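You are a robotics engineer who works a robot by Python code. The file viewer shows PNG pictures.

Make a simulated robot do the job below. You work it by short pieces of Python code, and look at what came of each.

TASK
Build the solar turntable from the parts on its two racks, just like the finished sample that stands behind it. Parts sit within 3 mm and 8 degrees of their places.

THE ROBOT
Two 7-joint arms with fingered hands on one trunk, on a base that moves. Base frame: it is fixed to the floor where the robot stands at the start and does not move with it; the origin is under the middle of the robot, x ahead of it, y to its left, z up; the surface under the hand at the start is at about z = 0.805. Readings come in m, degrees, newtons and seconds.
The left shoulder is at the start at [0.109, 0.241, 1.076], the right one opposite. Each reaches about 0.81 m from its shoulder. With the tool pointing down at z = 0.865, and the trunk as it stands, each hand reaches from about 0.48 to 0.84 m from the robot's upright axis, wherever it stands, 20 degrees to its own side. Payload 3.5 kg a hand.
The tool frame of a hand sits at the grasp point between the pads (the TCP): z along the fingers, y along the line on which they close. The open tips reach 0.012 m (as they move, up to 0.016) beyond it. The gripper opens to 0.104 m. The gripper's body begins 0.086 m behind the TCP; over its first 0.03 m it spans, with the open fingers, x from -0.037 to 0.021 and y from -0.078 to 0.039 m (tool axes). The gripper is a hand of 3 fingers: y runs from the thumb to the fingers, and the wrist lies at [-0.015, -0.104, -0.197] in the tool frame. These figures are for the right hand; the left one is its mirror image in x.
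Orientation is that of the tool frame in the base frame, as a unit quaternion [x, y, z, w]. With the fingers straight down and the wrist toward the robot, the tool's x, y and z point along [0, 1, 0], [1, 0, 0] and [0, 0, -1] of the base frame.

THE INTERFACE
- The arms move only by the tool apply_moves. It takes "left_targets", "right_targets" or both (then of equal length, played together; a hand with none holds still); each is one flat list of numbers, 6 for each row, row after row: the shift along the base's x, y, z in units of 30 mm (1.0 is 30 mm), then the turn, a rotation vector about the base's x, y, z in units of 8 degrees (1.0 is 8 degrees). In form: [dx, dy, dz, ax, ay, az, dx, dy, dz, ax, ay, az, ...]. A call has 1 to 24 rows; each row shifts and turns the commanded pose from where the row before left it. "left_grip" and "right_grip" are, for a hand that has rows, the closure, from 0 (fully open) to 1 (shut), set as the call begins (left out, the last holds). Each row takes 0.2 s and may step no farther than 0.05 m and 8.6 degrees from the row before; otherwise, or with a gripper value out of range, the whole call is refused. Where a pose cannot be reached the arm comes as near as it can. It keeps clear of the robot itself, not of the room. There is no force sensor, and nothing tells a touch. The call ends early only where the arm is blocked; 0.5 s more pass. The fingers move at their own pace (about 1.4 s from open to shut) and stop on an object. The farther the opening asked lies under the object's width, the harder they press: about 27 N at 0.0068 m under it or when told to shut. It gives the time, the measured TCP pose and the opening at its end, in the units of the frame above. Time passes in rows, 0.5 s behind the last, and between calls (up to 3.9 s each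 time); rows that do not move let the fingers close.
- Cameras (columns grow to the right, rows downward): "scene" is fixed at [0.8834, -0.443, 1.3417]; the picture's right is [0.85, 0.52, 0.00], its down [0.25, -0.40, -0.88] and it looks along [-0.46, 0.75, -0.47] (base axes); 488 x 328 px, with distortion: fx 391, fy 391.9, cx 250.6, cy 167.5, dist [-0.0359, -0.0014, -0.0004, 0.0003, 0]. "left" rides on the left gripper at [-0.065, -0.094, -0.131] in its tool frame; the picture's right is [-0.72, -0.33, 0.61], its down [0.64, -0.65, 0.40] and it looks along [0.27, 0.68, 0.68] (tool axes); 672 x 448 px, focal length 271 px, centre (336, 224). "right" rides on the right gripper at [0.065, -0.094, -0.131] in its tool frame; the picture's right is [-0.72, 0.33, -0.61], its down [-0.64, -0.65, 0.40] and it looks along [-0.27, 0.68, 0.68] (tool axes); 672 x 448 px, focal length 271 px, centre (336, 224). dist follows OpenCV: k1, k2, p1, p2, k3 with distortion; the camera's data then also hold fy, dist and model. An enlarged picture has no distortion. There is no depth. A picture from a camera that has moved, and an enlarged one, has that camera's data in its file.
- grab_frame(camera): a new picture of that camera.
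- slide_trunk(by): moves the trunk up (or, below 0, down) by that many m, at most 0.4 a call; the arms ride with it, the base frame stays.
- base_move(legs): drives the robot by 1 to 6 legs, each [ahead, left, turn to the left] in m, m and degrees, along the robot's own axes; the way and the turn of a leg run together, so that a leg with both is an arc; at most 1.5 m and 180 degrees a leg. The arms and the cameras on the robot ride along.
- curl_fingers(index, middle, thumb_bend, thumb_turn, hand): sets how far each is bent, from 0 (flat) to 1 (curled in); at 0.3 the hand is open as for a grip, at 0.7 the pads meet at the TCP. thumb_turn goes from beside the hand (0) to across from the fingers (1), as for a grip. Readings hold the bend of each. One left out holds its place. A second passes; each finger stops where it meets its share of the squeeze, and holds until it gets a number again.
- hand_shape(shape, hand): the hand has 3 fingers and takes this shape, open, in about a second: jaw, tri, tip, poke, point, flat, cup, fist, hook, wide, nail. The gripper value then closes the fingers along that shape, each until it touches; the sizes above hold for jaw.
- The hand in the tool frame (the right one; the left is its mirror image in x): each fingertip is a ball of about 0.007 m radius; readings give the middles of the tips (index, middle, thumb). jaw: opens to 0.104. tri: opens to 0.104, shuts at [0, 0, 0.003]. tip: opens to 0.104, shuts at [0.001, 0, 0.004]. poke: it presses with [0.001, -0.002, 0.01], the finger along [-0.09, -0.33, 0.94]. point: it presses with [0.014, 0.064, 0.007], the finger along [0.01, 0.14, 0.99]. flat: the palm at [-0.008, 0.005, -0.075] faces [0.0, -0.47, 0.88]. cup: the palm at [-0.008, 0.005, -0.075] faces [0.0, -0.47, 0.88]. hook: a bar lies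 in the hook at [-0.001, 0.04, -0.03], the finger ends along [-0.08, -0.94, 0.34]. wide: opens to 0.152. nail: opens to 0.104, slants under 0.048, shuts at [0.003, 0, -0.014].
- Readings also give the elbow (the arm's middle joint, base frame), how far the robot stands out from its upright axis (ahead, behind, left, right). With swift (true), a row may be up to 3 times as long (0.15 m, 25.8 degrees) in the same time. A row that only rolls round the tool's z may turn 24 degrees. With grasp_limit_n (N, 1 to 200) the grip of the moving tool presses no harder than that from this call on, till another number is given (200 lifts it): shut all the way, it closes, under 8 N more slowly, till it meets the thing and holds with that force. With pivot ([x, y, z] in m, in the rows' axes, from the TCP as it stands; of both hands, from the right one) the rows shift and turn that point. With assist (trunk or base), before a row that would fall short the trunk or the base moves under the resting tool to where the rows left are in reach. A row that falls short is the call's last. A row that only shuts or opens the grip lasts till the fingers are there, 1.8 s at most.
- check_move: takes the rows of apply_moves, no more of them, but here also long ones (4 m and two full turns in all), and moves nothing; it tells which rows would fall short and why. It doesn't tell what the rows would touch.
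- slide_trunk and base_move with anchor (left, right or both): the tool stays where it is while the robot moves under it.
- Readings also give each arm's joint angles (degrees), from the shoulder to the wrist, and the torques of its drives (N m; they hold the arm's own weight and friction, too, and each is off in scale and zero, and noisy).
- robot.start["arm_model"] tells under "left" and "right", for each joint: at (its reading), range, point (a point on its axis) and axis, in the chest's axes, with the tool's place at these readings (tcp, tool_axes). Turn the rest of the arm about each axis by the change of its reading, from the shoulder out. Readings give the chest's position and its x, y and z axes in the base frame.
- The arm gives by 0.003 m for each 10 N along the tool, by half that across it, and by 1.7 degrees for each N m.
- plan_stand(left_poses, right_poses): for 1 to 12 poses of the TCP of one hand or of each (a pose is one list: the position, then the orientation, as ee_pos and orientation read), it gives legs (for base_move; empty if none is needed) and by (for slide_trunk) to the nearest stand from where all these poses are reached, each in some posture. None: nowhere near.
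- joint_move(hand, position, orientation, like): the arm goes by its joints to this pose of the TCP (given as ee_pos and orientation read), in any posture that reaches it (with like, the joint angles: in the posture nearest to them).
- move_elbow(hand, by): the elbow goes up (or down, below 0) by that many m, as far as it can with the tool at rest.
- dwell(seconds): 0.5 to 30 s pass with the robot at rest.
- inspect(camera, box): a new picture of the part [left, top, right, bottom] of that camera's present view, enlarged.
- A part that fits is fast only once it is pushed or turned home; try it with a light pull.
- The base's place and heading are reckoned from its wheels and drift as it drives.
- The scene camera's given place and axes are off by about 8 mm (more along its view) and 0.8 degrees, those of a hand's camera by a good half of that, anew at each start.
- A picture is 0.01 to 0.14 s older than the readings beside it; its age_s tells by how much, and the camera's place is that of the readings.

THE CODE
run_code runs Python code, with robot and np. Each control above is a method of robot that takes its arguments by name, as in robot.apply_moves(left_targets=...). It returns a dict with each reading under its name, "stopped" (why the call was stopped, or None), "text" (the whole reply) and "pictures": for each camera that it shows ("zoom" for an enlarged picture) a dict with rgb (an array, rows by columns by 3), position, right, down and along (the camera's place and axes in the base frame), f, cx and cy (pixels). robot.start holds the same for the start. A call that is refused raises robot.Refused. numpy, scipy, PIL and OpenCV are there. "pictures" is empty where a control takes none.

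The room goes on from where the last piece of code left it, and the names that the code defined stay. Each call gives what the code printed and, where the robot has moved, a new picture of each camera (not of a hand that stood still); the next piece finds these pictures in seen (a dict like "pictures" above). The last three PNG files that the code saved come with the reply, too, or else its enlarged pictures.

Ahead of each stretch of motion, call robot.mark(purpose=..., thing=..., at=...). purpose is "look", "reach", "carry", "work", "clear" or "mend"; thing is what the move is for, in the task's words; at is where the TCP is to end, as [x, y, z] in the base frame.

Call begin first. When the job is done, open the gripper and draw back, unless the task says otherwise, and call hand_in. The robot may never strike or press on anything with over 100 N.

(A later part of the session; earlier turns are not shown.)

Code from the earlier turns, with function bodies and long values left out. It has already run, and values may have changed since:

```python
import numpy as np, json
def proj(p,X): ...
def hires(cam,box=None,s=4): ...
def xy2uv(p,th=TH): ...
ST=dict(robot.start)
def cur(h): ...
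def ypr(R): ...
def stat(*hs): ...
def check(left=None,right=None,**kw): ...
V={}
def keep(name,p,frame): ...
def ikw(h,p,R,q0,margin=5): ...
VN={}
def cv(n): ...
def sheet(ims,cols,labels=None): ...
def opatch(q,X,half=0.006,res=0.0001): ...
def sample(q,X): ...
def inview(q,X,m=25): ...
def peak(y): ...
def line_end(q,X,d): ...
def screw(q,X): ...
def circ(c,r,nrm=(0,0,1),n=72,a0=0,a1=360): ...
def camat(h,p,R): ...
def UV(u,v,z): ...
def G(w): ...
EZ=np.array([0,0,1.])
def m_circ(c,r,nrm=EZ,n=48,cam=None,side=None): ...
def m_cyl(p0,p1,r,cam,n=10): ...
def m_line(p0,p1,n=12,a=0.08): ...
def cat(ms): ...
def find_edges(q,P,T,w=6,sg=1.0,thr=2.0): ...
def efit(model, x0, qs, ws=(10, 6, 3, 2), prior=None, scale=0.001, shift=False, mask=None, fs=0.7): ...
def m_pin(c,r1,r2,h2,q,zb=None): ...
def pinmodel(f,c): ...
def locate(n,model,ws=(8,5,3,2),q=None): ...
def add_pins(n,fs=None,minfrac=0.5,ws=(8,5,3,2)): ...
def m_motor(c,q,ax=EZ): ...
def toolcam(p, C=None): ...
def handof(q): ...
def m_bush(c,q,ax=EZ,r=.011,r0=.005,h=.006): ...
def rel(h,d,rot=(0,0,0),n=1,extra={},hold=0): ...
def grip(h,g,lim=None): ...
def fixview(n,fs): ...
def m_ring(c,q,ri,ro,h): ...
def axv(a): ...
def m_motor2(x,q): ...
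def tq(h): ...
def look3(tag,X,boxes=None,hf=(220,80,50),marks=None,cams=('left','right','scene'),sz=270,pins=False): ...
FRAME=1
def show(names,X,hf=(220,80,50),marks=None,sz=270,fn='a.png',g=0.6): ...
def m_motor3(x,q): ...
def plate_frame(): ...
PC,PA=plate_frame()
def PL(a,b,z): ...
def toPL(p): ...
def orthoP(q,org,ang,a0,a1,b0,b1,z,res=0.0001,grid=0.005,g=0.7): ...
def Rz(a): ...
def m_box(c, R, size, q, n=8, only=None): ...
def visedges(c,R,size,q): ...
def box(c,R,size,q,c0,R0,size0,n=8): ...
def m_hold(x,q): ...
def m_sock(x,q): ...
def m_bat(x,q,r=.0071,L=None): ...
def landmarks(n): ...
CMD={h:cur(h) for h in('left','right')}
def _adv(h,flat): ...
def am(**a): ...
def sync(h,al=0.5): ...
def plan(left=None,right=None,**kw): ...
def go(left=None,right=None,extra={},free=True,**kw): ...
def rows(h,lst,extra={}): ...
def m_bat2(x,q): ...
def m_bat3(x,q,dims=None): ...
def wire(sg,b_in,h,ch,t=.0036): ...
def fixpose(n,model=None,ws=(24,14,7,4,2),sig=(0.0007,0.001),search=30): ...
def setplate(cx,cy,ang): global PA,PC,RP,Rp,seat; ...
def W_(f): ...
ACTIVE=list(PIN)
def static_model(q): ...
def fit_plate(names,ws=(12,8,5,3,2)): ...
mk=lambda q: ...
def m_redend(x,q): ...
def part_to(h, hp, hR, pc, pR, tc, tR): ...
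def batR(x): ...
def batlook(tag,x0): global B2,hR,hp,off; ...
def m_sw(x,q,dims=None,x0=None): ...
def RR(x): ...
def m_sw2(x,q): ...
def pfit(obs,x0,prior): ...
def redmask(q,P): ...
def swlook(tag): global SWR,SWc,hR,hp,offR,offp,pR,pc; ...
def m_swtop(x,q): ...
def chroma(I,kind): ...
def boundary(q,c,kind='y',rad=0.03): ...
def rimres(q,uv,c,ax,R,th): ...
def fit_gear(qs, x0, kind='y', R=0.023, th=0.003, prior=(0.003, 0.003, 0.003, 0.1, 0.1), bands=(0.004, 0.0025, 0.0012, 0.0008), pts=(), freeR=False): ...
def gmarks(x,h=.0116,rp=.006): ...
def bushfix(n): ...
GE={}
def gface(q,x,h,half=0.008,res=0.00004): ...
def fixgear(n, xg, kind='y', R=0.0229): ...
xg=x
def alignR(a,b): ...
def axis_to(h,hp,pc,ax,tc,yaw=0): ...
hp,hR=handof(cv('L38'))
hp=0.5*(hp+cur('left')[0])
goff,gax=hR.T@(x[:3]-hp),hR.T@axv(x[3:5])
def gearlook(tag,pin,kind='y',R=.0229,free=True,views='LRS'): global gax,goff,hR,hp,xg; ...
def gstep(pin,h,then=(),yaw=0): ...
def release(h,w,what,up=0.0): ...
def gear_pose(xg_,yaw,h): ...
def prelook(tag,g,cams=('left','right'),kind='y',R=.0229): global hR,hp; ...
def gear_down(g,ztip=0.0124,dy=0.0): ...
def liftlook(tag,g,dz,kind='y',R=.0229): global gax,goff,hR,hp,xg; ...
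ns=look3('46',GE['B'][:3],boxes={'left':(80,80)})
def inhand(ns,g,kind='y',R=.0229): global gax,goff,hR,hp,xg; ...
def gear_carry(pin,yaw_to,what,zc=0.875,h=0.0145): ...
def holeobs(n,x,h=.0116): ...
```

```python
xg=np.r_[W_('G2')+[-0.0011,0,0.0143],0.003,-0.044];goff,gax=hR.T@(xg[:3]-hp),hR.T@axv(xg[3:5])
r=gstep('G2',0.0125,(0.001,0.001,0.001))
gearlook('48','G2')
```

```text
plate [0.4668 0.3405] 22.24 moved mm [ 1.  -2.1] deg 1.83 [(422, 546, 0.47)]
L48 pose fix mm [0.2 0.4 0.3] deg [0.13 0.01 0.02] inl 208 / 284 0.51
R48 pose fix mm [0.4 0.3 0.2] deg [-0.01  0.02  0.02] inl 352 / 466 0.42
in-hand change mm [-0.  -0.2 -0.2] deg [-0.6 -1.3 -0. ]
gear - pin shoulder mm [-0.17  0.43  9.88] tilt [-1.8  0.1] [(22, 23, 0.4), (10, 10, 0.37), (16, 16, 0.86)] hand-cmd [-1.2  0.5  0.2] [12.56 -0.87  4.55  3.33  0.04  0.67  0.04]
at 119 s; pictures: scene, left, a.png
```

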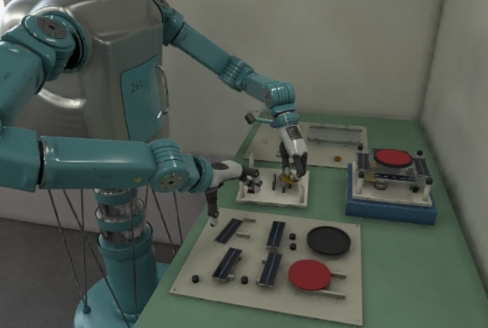

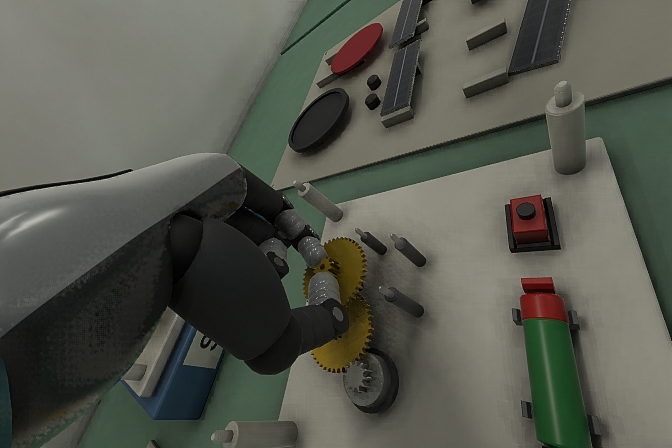

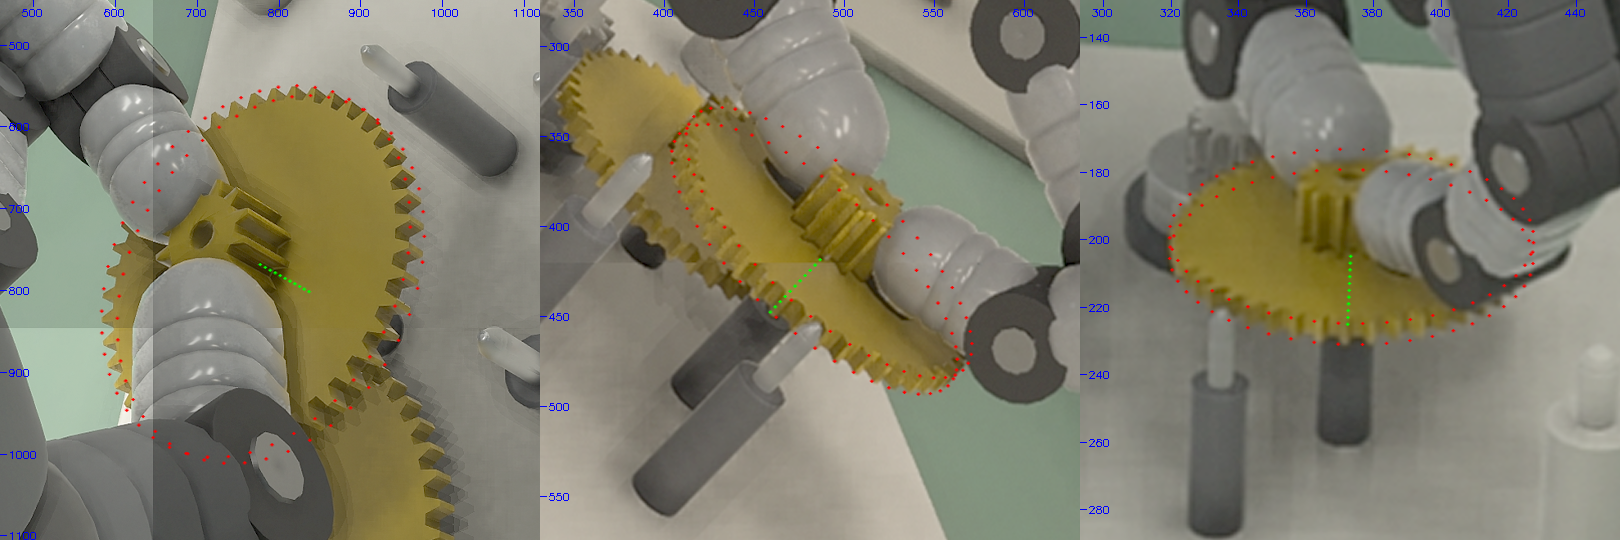

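```python
robot.mark(purpose="carry", thing="yellow gear", at=[float(x) for x in W_('G2')+np.array([0,0,0.023])])
rows('left',[(0.0002,-0.0004,0),(0,0,-.001),(0,0,-.0015),(0,0,-.0015)])
gearlook('49','G2')
```

```text
plate [0.4667 0.3406] 22.25 moved mm [ 0.9 -2. ] deg 1.84 [(394, 546, 0.47)]
L49 pose fix mm [-1.6  0.3  0.2] deg [0.15 0.08 0.12] inl 202 / 279 0.52
R49 pose fix mm [0.4 0.4 0.1] deg [0.01 0.02 0.04] inl 354 / 468 0.43
in-hand change mm [-0.  -0.1 -0. ] deg [-0.3  0.2  0. ]
gear - pin shoulder mm [-0.02 -0.15  5.88] tilt [-1.8 -0.3] [(24, 24, 0.45), (11, 12, 0.59), (16, 16, 0.63)] hand-cmd [-1.2  0.4  0.2] [12.2  -1.05  4.37  3.37  0.05  0.67  0.03]
at 120 s; pictures: scene, left, a.png
```

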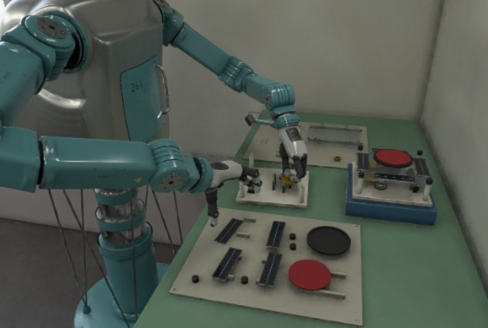

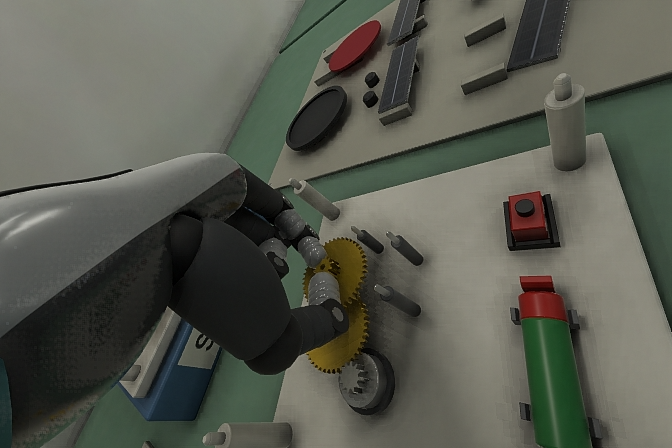

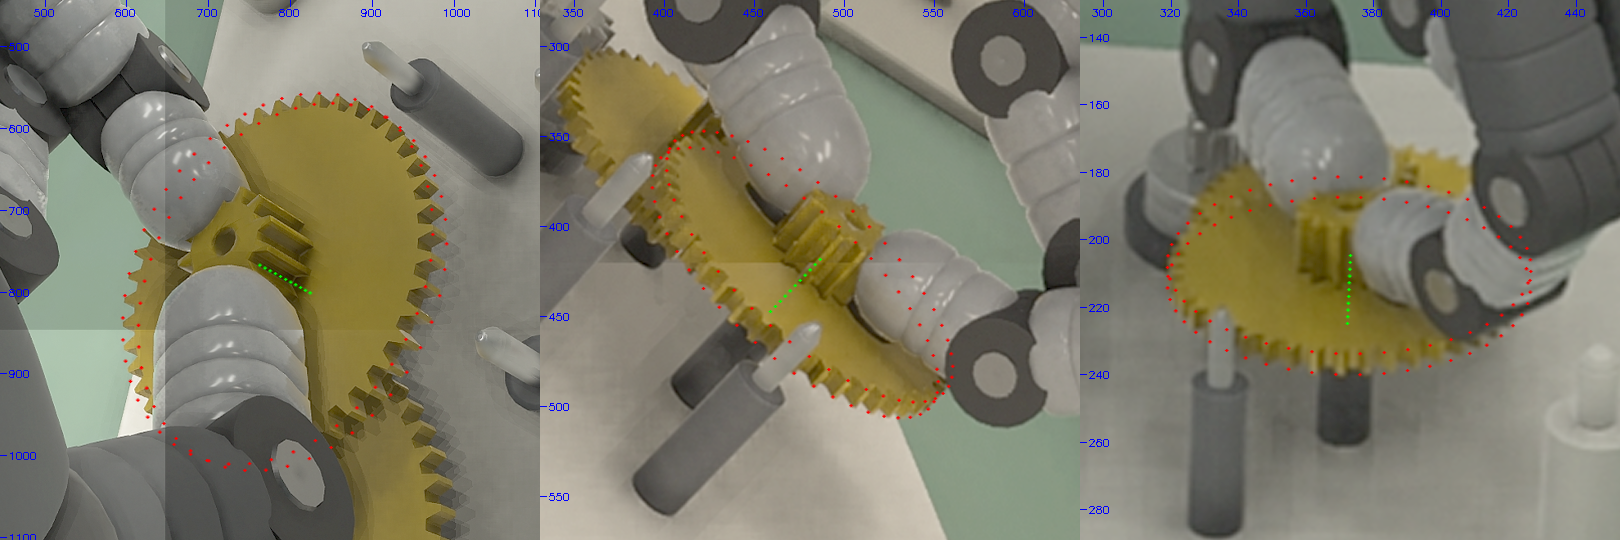

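```python
robot.mark(purpose="work", thing="yellow gear", at=[float(x) for x in CMD['left'][0]-np.array([0,0,0.006])])
rows('left',[(0,0,-.002),(0,0,-.002),(0,0,-.002),(0,0,-.0015),(0,0,-.0012)])
gearlook('50','G2')
```

```text
plate [0.4668 0.3405] 22.23 moved mm [ 1.  -2.1] deg 1.82 [(397, 546, 0.52)]
L50 pose fix mm [-0.2 -1.  -1.4] deg [-0.01 -0.03  0.06] inl 187 / 286 0.5
R50 pose fix mm [0.3 0.2 0.1] deg [0.01 0.02 0.03] inl 354 / 463 0.44
in-hand change mm [-0.4  0.1 -0.5] deg [ 2.   0.3 -0.1]
gear - pin shoulder mm [0.25 0.02 0.24] tilt [-0.7  1.2] [(22, 22, 0.34), (15, 16, 0.83), (13, 13, 0.68)] hand-cmd [-0.7  0.8  2.8] [10.22 -0.34  3.21  1.92  0.    0.55 -0.03]
at 122 s; pictures: scene, left, a.png
```

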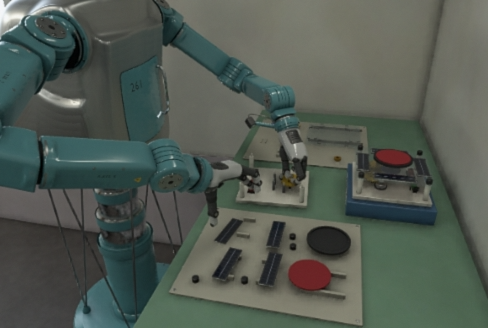

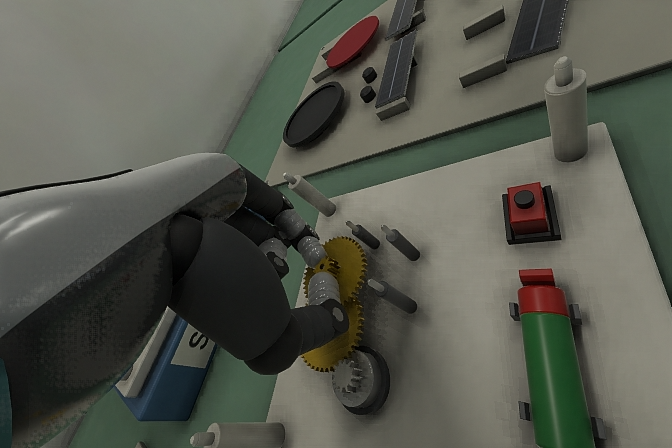

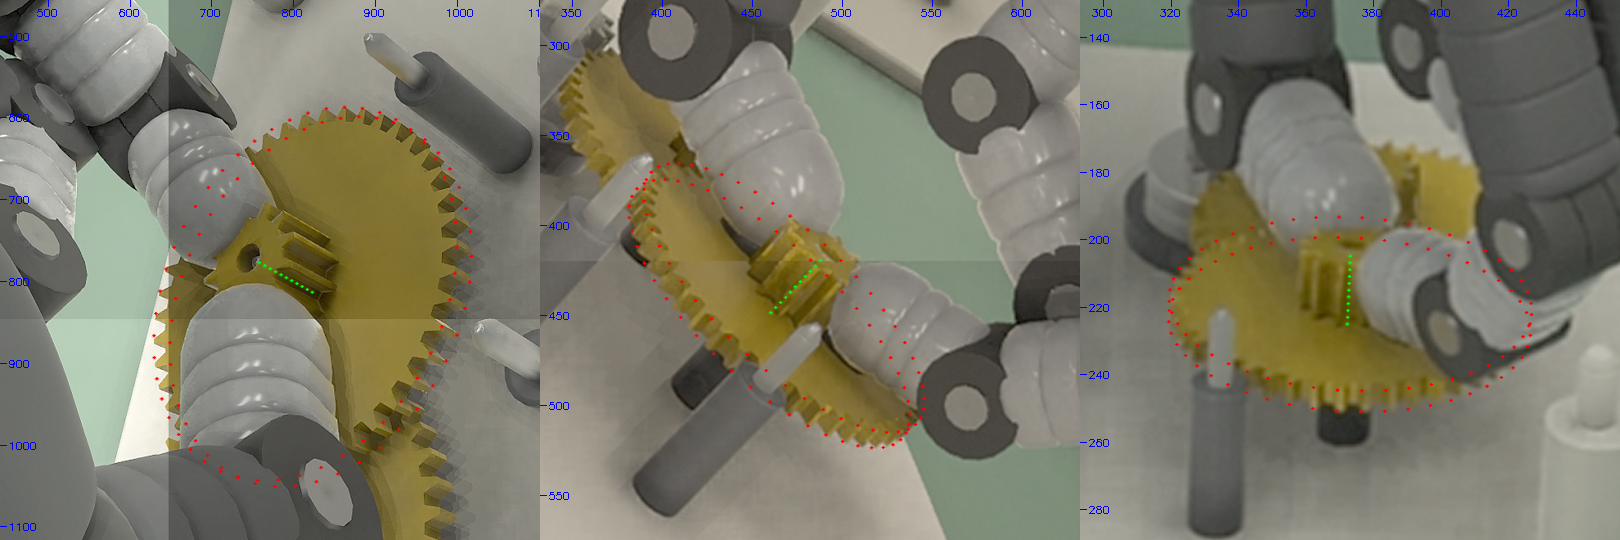

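```python
robot.mark(purpose="work", thing="yellow gear", at=[float(x) for x in CMD['left'][0]+np.array([0,0,0.004])])
rows('left',[(0,0,.003),(0,0,.0012)])
gearlook('51','G2')
```

```text
plate [0.4668 0.3405] 22.25 moved mm [ 1.  -2.1] deg 1.84 [(406, 546, 0.51)]
L51 pose fix mm [ 0.  -0.3 -0.2] deg [0.07 0.13 0.13] inl 204 / 300 0.54
R51 pose fix mm [0.3 0.3 0.1] deg [-0.01  0.03  0.04] inl 344 / 473 0.43
in-hand change mm [-0.  -0.1  0.1] deg [-0.4 -1.  -0. ]
gear - pin shoulder mm [ 0.08 -0.09  0.95] tilt [-1.5  1.4] [(22, 22, 0.43), (14, 15, 0.75), (13, 13, 0.61)] hand-cmd [-0.8  0.7 -0.6] [13.01 -0.27  4.58  3.39  0.03  0.5   0.09]
at 123 s; pictures: scene, a.png
```

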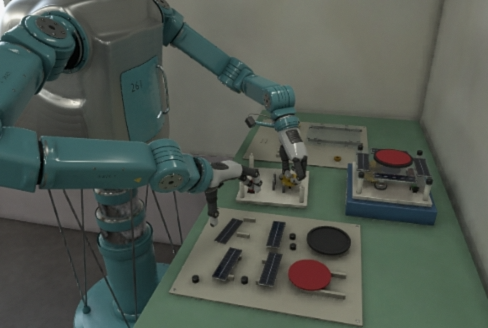

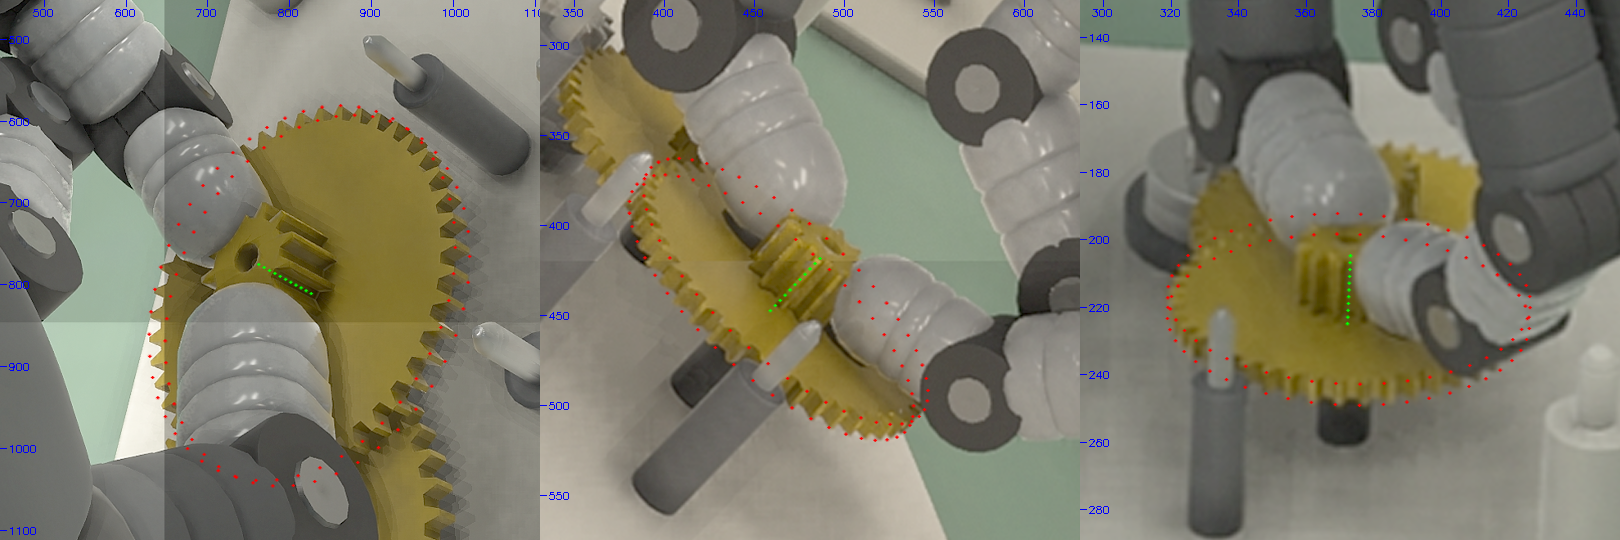

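```python
print([n for n in V if n[1:3] in ('40','41','42','43','44','45','46','47')])
for t in ('40','41','42','43','44','45'):
    try:
        ns=[n for n in ('L'+t,'R'+t,'S'+t) if n in V]
        x_,st=fit_gear([cv(n) for n in ns],np.r_[W_('G1')+[0,0,.001],0,0],'y',.0229,bands=(.003,.0018,.0012,.0008),prior=(.002,.002,.003,.05,.05))
        print(t,ns,((x_[:3]-W_('G1'))*1000).round(2),np.degrees(x_[3:5]).round(1),st, handof(cv(ns[0]))[0].round(4))
    except Exception as e: print(t,e)
```

```text
['L40', 'R40', 'S40', 'L41', 'R41', 'S41', 'L42', 'R42', 'S42', 'L43', 'R43', 'S43', 'L44', 'R44', 'S44', 'L45', 'L46', 'R46', 'S46', 'L47', 'R47', 'S47']
40 ['L40', 'R40', 'S40'] [-0.62 -0.63  2.19] [1.5 1.1] [(2, 2, 0.08), (2, 3, 0.25), (4, 4, 0.62)] [0.5024 0.3743 0.8306]
41 ['L41', 'R41', 'S41'] [ 0.02 -0.17  5.83] [-0.4  0.1] [(26, 26, 0.48), (21, 22, 0.68), (11, 11, 0.66)] [0.5023 0.3748 0.8267]
42 ['L42', 'R42', 'S42'] [-0.08 -0.18  0.  ] [-0.5  0.4] [(25, 27, 0.43), (14, 15, 0.61), (16, 17, 0.85)] [0.5021 0.3748 0.8205]
43 ['L43', 'R43', 'S43'] [-0.03 -0.2   0.09] [-0.3  0.2] [(26, 26, 0.49), (13, 14, 0.63), (12, 13, 0.87)] [0.5019 0.3746 0.8205]
44 ['L44', 'R44', 'S44'] [ 0.05 -0.14  0.3 ] [0.7 1. ] [(0, 0, 0), (0, 0, 0), (14, 14, 0.24)] [0.3858 0.5137 0.8286]
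45 ['L45'] [0. 0. 1.] [0. 0.] [(0, 0, 0)] [0.3866 0.5134 0.8123]
at 123 s; pictures: none, as the robot has not moved
```

```python
robot.mark(purpose="work", thing="yellow gear", at=[float(x) for x in CMD['left'][0]-np.array([0,0,0.002])])
rows('left',[(0,0,-.002,.5,.5,0),(0,0,-.002,.4,.5,0),(0,0,-.0012),(0,0,-.001)])
gearlook('52','G2')
```

```text
plate [0.4668 0.3405] 22.23 moved mm [ 1.  -2.1] deg 1.82 [(397, 546, 0.51)]
L52 pose fix mm [-0.3  0.1 -1.4] deg [0.09 0.05 0.12] inl 191 / 281 0.5
R52 pose fix mm [0.4 0.3 0.1] deg [-0.    0.02  0.02] inl 365 / 466 0.46
in-hand change mm [-0.6  0.  -0.1] deg [0.3 1.  0. ]
gear - pin shoulder mm [-0.08 -0.2   0.06] tilt [0.  0.6] [(22, 22, 0.39), (16, 16, 0.53), (11, 11, 0.67)] hand-cmd [-0.7  1.   4.6] [ 8.16 -1.04  1.6   1.73  0.23  0.09 -0.04]
at 124 s; pictures: scene, a.png
```

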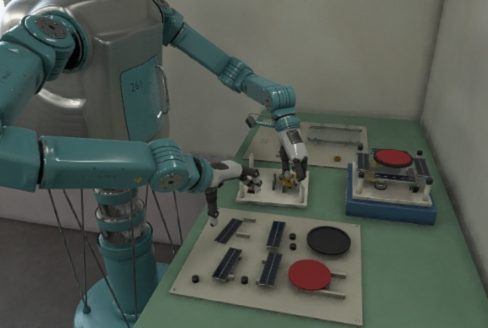

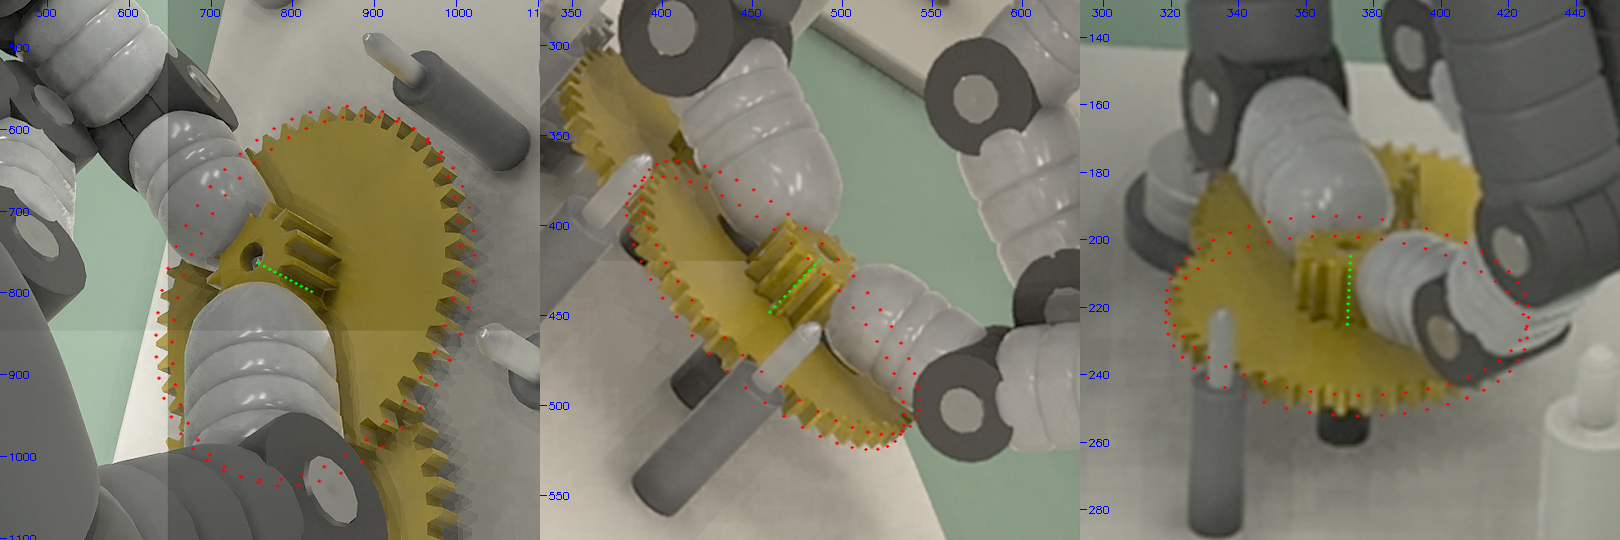

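```python
robot.mark(purpose="work", thing="yellow gear", at=[float(x) for x in CMD['left'][0]+np.array([0,0,0.0055])])
rows('left',[(0,0,.0025),(0,0,.002),(0,0,.001)])
gearlook('53','G2')
```

```text
plate [0.4668 0.3405] 22.22 moved mm [ 1.  -2.1] deg 1.81 [(399, 546, 0.51)]
L53 pose fix mm [-0.4  0.7  0.7] deg [ 0.03 -0.01  0.1 ] inl 201 / 282 0.51
R53 pose fix mm [0.3 0.2 0.1] deg [-0.    0.02  0.02] inl 358 / 470 0.45
in-hand change mm [0.1 0.1 0.2] deg [-0.4 -0.2  0. ]
gear - pin shoulder mm [-0.15 -0.16  0.1 ] tilt [0.3 0.3] [(22, 22, 0.33), (15, 15, 0.73), (9, 9, 0.57)] hand-cmd [-0.9  1.  -0.7] [12.12 -1.06  3.79  4.17  0.55  0.29  0.12]
at 125 s; pictures: scene, a.png
```

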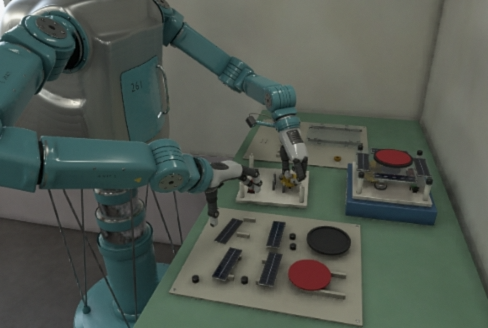

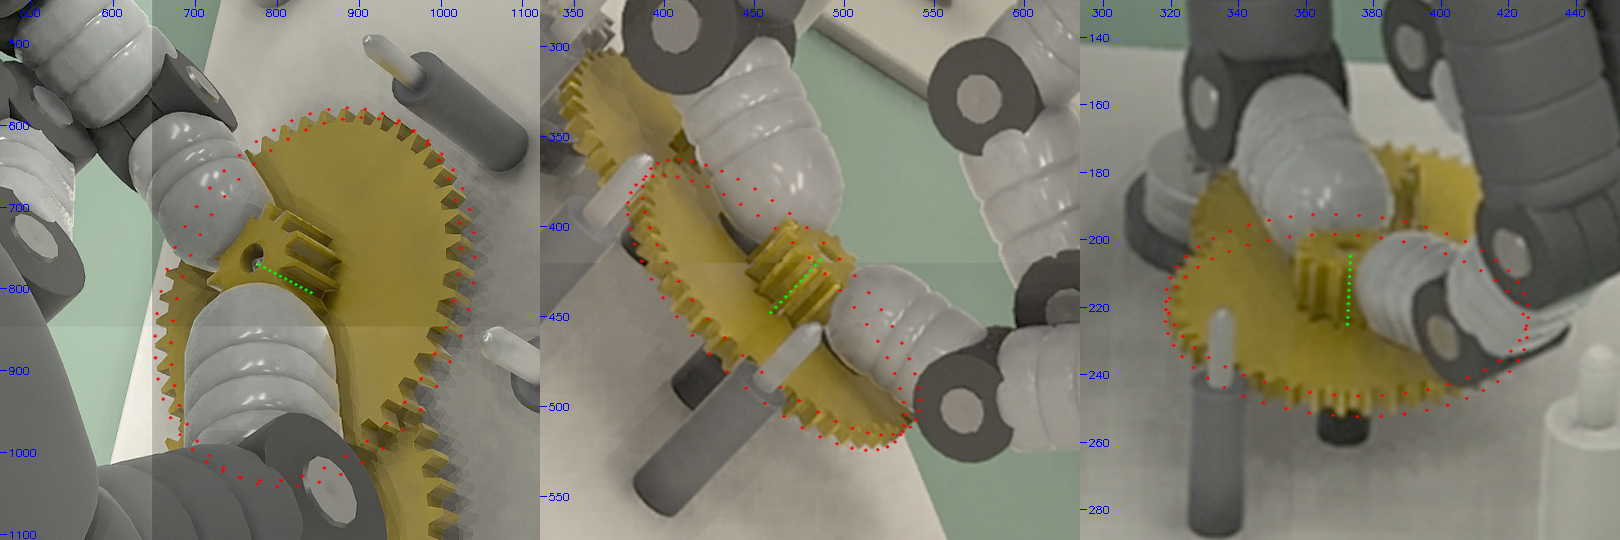

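```python
rows('left',[(0,0,.0012)])
gearlook('54','G2')
```

```text
plate [0.4668 0.3405] 22.23 moved mm [ 1.  -2.1] deg 1.82 [(393, 546, 0.5)]
L54 pose fix mm [ 0.3 -0.2 -1. ] deg [0.11 0.13 0.06] inl 196 / 281 0.48
R54 pose fix mm [0.4 0.3 0.2] deg [-0.    0.04  0.02] inl 342 / 468 0.43
in-hand change mm [0.1 0.  0.4] deg [-0.7  0.6  0.1]
gear - pin shoulder mm [-0.36  0.    0.91] tilt [ 0.5 -0.7] [(22, 22, 0.32), (13, 14, 0.62), (12, 12, 0.74)] hand-cmd [-1.2  1.2 -0.7] [13.03 -0.42  4.26  4.    0.32  0.51  0.09]
at 125 s; pictures: scene, a.png
```

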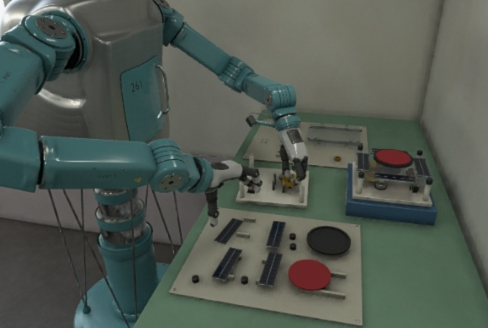

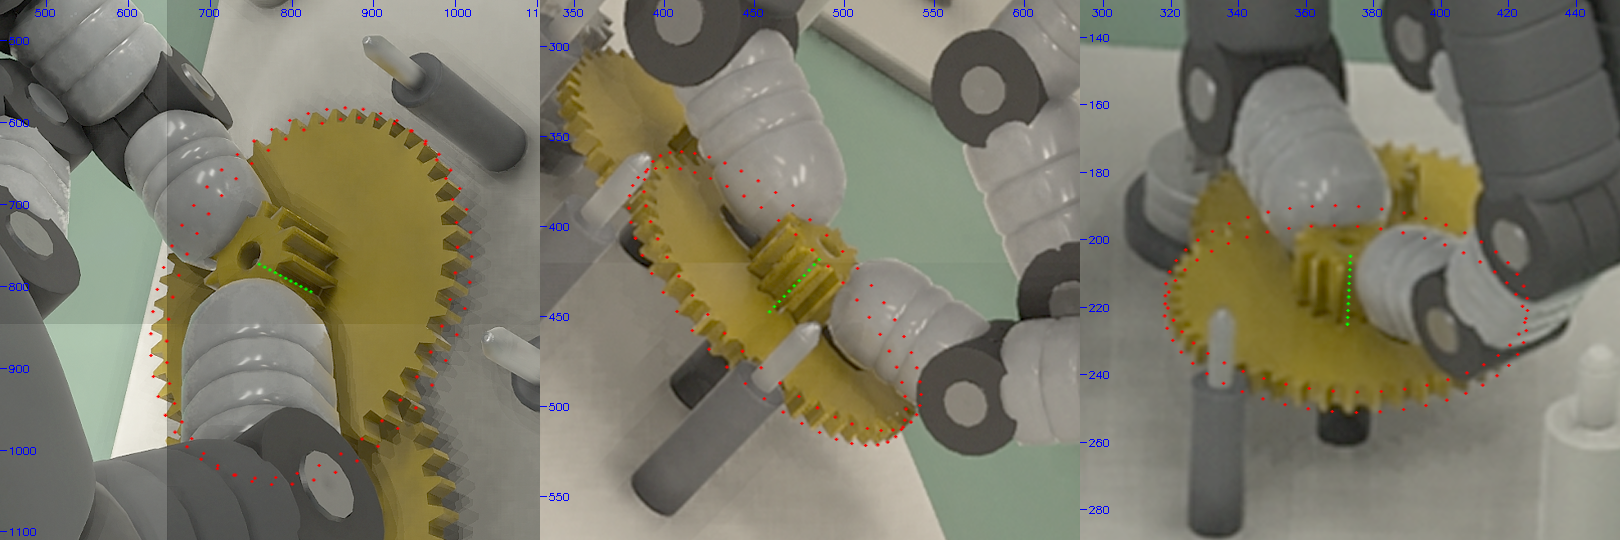

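```python
robot.mark(purpose="work", thing="yellow gear", at=[float(x) for x in CMD['left'][0]-np.array([0,0,0.002])])
rows('left',[(0,0,-.0022)])
release('left',0.022,'yellow gear')
ACTIVE.remove('G2')
print(GE['C'],ST.get('left_opening'),[k for k in ST])
keep('S55',hires('scene',[228,145,320,212],6),1)
keep('S55c',hires('scene',[248,118,330,172],6),1)
x_,st=fit_gear([cv('S55')],np.r_[W_('G2'),0,0],'y',.0229,bands=(.0025,.0018,.0012,.0008),prior=(.0003,.0003,.002,.02,.02));print((x_[:3]-W_('G2'))*1000,st)
show(['S55c'],GE['C'][:3],hf=(250,),marks=lambda q:gmarks(GE['C'])[:2]+gmarks(GE['D'])[:2]+gmarks(GE['E'])[:2])
```

```text
[ 0.3607  0.6352  0.8113  0.1046 -0.3109  0.0229] None ['stopped', 'text', 'time_s', 'left_ee_pos', 'left_orientation', 'left_width', 'left_shape', 'left_bend', 'left_fingertips', 'left_joint angles', 'left_joint torques', 'left_elbow', 'right_ee_pos', 'right_orientation', 'right_width', 'right_shape', 'right_bend', 'right_fingertips', 'right_joint angles', 'right_joint torques', 'right_elbow', 'trunk travel left (down, up)', 'robot x, y, heading', 'stands out', 'chest position', 'chest axes', 'pictures', 'arm_model', "left joints allow a turn about the tool's z of", "right joints allow a turn about the tool's z of", 'left hand out of reach, approached as far as the arm can']
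[-0.0901 -0.0291  0.8814] [(14, 14, 0.34)]
at 127 s; pictures: scene, left, a.png
```

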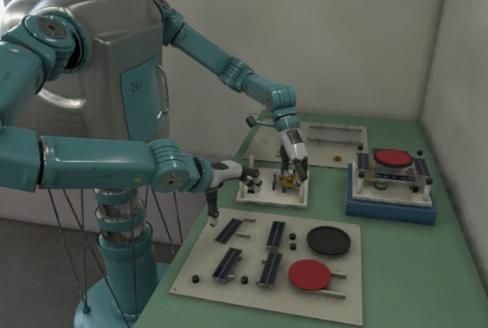

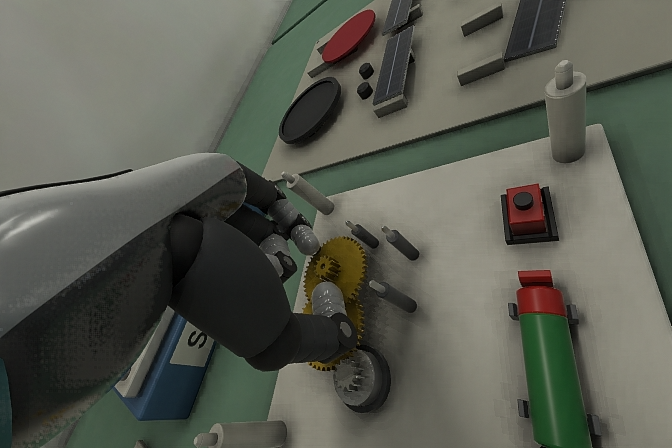

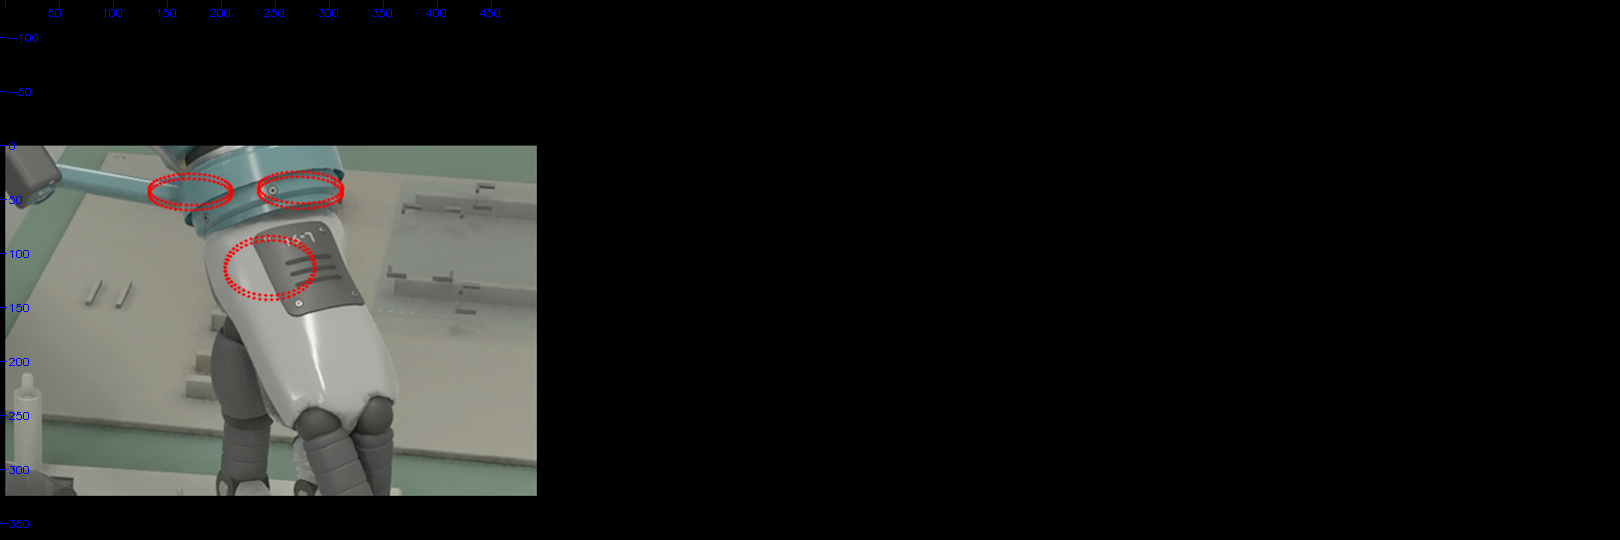

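```python
p,R=gear_pose(GE['C'],19,-0.0022);ax=axv(GE['C'][3:5]);p0,R0=CMD['left']
pre=p+ax*0.016
wp=[(np.r_[p0[:2],0.875],R0),(pre+ax*(0.872-pre[2])/ax[2],R),(pre,R)]
print(wp[1][0],pre,ypr(R))
print(check(left=wp,acc=0.01,vend=0.005,blend=0.025))
```

```text
[0.3674 0.6189 0.872 ] [0.3625 0.6335 0.8251] [19.0209  0.131  18.1589]
15 rows: every row is in reach
left fingertips at the last pose, as now bent (base frame): [[0.383, 0.633, 0.838], [0.363, 0.625, 0.876], [0.347, 0.621, 0.839]]
{'stopped': None, 'text': 'every row is in reach\nleft fingertips at the last pose, as now bent (base frame): [[0.383, 0.633, 0.838], [0.363, 0.625, 0.876], [0.347, 0.621, 0.839]]', 'every row is in reach': '', 'left fingertips at the last pose, as now bent (base frame)': [[0.383, 0.633, 0.838], [0.363, 0.625, 0.876], [0.347, 0.621, 0.839]], 'pictures': {}}
at 127 s; pictures: scene
```

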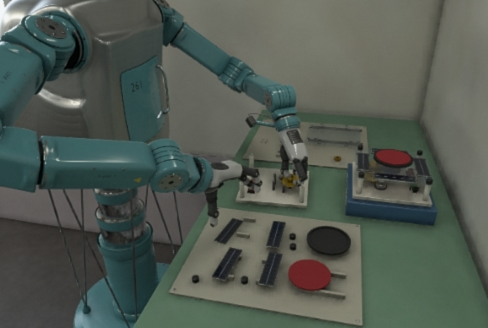

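```python
robot.mark(purpose="reach", thing="yellow gear", at=[float(x) for x in p])
go(wp,acc=0.01,vend=0.005,blend=0.025)
prelook('56','C',cams=('left','right','scene'))
```

```text
left 15 rows; err mm [-0.2  0.1 -0.1] deg [ 0.21  0.03 -0.12] w 0.0215 elbow uv [0.256 0.64  1.046] tq [9.13, 5.35, 4.26, 2.33]
L56 gear fix mm [0.3 1.  0.9] [(20, 24, 0.48)]
tips in gear frame [[18.4, 0.9, 26.7], [-4.0, 11.1, 62.4], [-17.6, 0.5, 28.9]] hand-cmd [-0.7  0.2  0.4] [ 9.13  5.35  4.26  2.33 -0.51  0.    0.01]
at 131 s; pictures: scene, left, a.png
```

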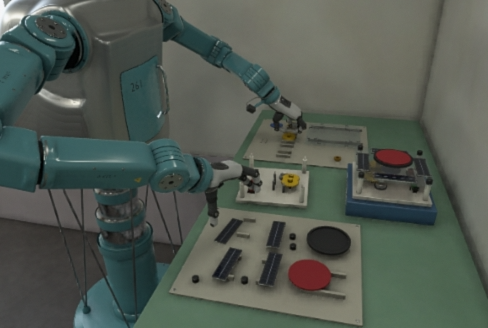

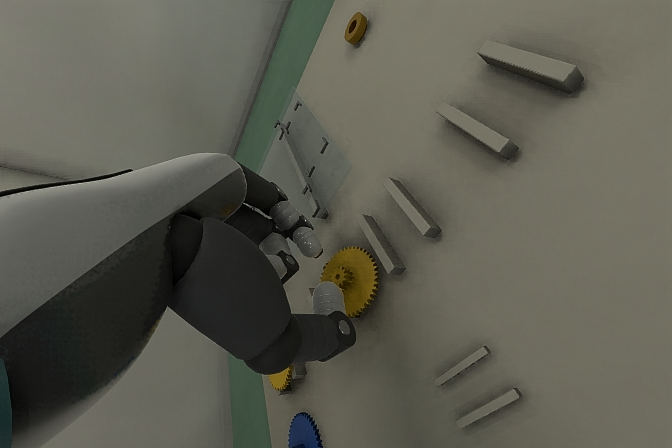

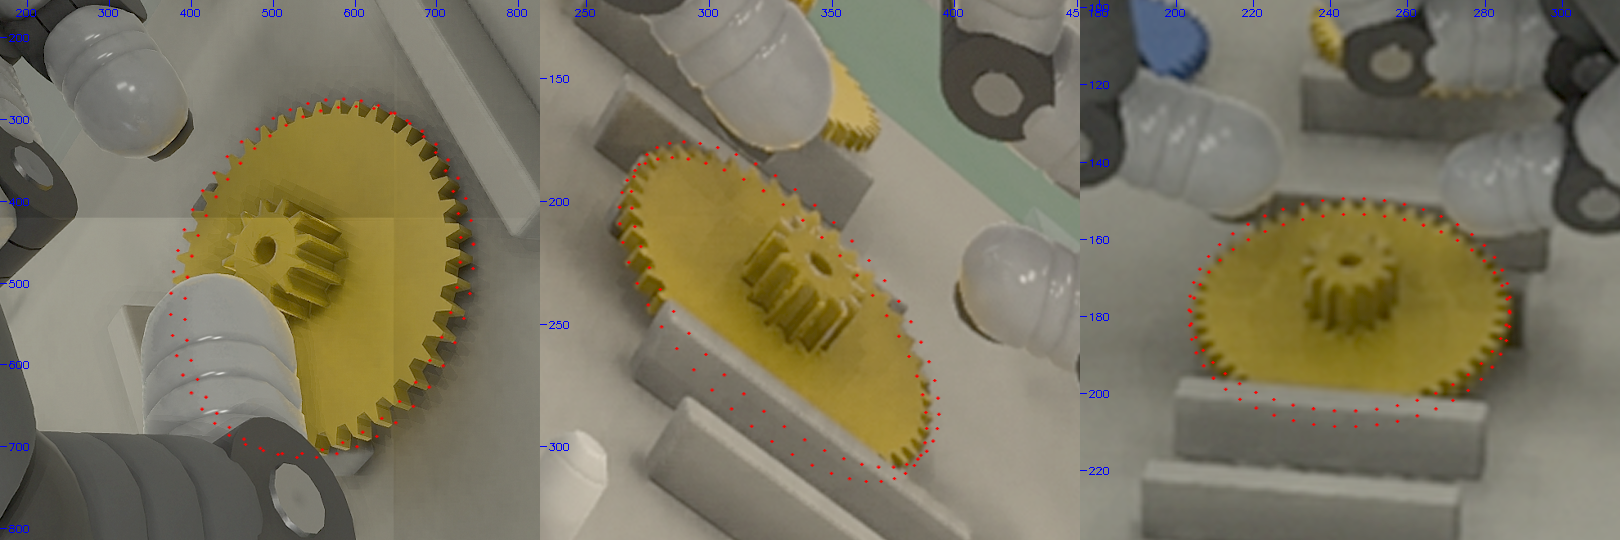

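```python
keep('L56w',hires('left',[240,0,420,240],5),FRAME);VN['L56w']=VN['L56'].copy()
go([gear_down('C',dy=0.001)],acc=.004,vend=.002,free=False)
rows('left',[(0,0,-.0004),(0,0,0),(0,0,0),(0,0,0)],extra=dict(left_grip=1.0,grasp_limit_n=8))
X=GE['C'][:3]+[0,0,.008];ns=look3('57',X,boxes={'left':(90,90)});inhand(ns,'C');print(ST['left_width'])
show(ns,X,hf=(330,110,70),marks=lambda q:gmarks(xg)[:2])
```

```text
left 5 rows; err mm [-0.5  0.  -0. ] deg [ 0.02 -0.    0.17] w 0.0215 elbow uv [0.248 0.643 1.048] tq [7.55, 5.22, 4.04, 2.36]
[ 0.3612  0.636   0.8103  0.0932 -0.3028  0.0229] [(13, 22, 0.46), (9, 10, 0.69), (13, 13, 0.39)]
in hand [-0.0012 -0.0001 -0.0023] [ 0.0128  0.0507 -0.9986] hand-cmd [-1.7  0.  -1.4]
0.0082
at 134 s; pictures: scene, left, a.png
```

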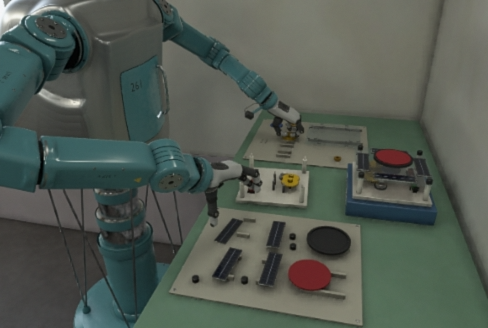

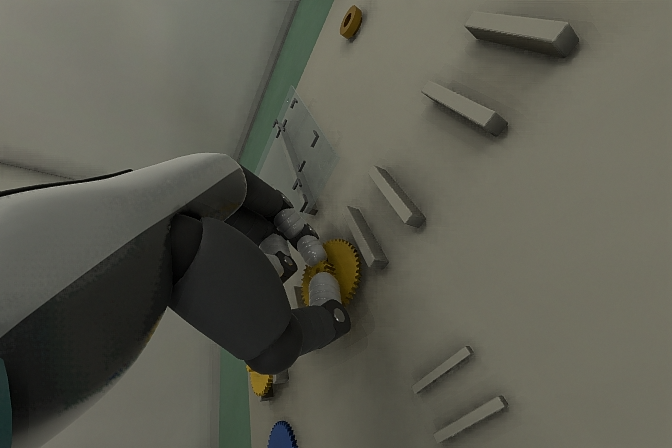

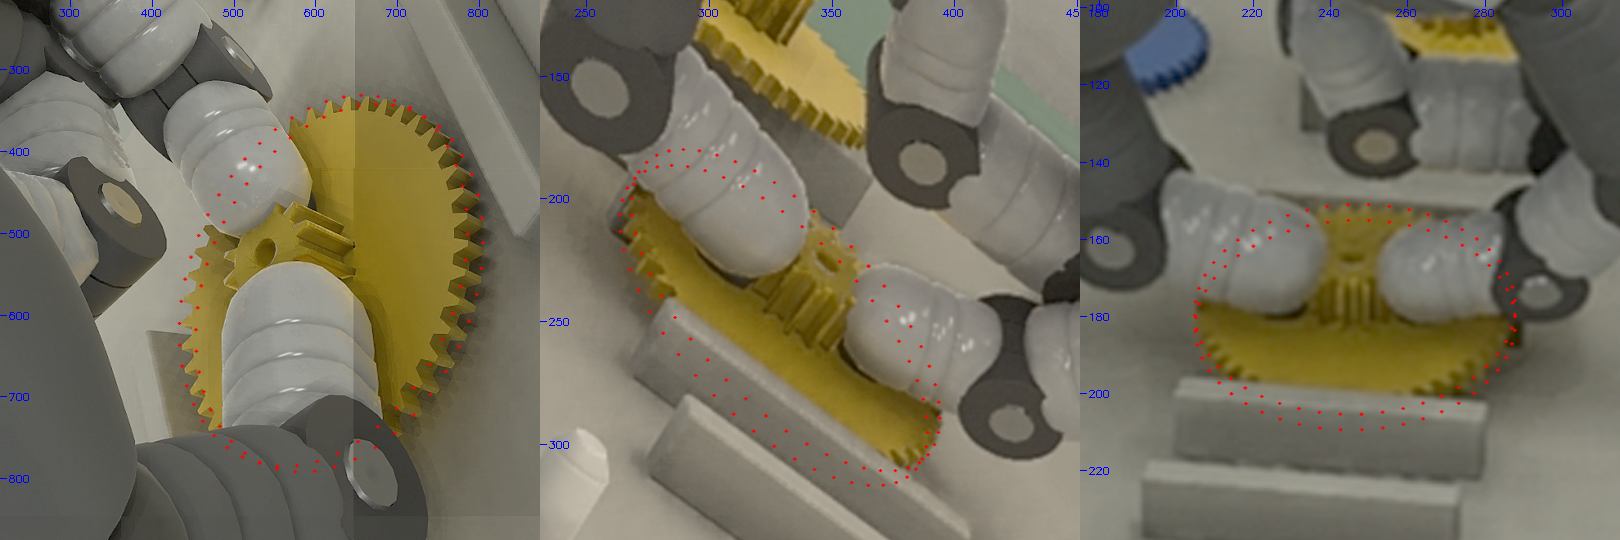

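```python
for yaw_to in (PA+20,PA-80,PA-70):
    p0,R0=CMD['left'];Q=Rz(yaw_to-ypr(hR)[0])@alignR(hR@gax,EZ);R1=Q@hR;p1=W_('G3')+[0,0,.0145]-R1@goff
    q,e,el=ikw('left',p1,R1,np.array(ST['left_joint angles']));print(round(yaw_to),q.round(0),e,xy2uv(el).round(3),'cam',(p1+R1@[-.065,-.094,-.131]).round(3))
    check(left=[(np.r_[p0[:2],.875],R0),(np.r_[p1[:2],.875],R1),(p1,R1)],acc=0.01,vend=0.005,blend=0.025)
p_,R_=cur('right');print((np.array(ST['right_fingertips'])@R_.T+p_).round(3),p_+R_@[0,.039,-.086])
```

```text
42 [  49.   -6.  -63.   82.   -6. -103.   80.] 1.0615513237885513e-05 [0.349 0.348 0.984] cam [0.475 0.199 0.969]
16 rows: every row is in reach
left fingertips at the last pose, as now bent (base frame): [[0.515, 0.318, 0.858], [0.497, 0.318, 0.895], [0.497, 0.305, 0.859]]
-58 [ 67.  18. -75.  80.  75. -51. -24.] 6.2989461426431265e-06 [0.401 0.471 1.055] cam [0.397 0.365 0.969]
17 rows: every row is in reach
left fingertips at the last pose, as now bent (base frame): [[0.508, 0.306, 0.858], [0.511, 0.324, 0.895], [0.498, 0.326, 0.859]]
-48 [ 64.  19. -73.  85.  62. -52.  -7.] 3.339468511470348e-06 [0.393 0.476 1.043] cam [0.39  0.346 0.969]
16 rows: every row is in reach
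left fingertips at the last pose, as now bent (base frame): [[0.51, 0.307, 0.858], [0.51, 0.325, 0.895], [0.497, 0.325, 0.859]]
[[0.499 0.172 0.902]
 [0.515 0.168 0.901]
 [0.477 0.061 0.865]] [0.4933 0.1256 0.9799]
at 134 s; pictures: scene
```

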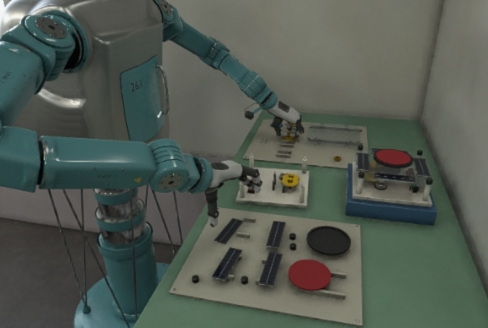

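```python
gear_carry('G3',PA-80,'yellow gear')
gearlook('58','G3')
```

```text
left 17 rows; err mm [ 0.3 -0.5 -0.6] deg [-0.12  0.22  0.07] w 0.0053 elbow uv [0.397 0.464 1.038] tq [13.56, -0.72, 4.9, 3.05]
plate [0.4668 0.3404] 22.25 moved mm [ 1.  -2.2] deg 1.84 [(389, 480, 0.49)]
L58 pose fix mm [ 1.3 -0.6  0.5] deg [-0.04  0.3   0.16] inl 143 / 208 0.53
R58 pose fix mm [ 0.4 -0.   0.3] deg [-0.01  0.01  0.04] inl 325 / 406 0.48
in-hand change mm [-0.9 -1.8 -0.4] deg [0.6 1.2 0.1]
gear - pin shoulder mm [-2.49  0.98 14.77] tilt [ 1.7 -0.5] [(21, 22, 0.39), (4, 5, 0.74), (12, 12, 0.65)] hand-cmd [-0.8 -0.2 -0.1] [13.56 -0.72  4.9   3.05  0.19  0.56  0.06]
at 137 s; pictures: scene, left, a.png
```

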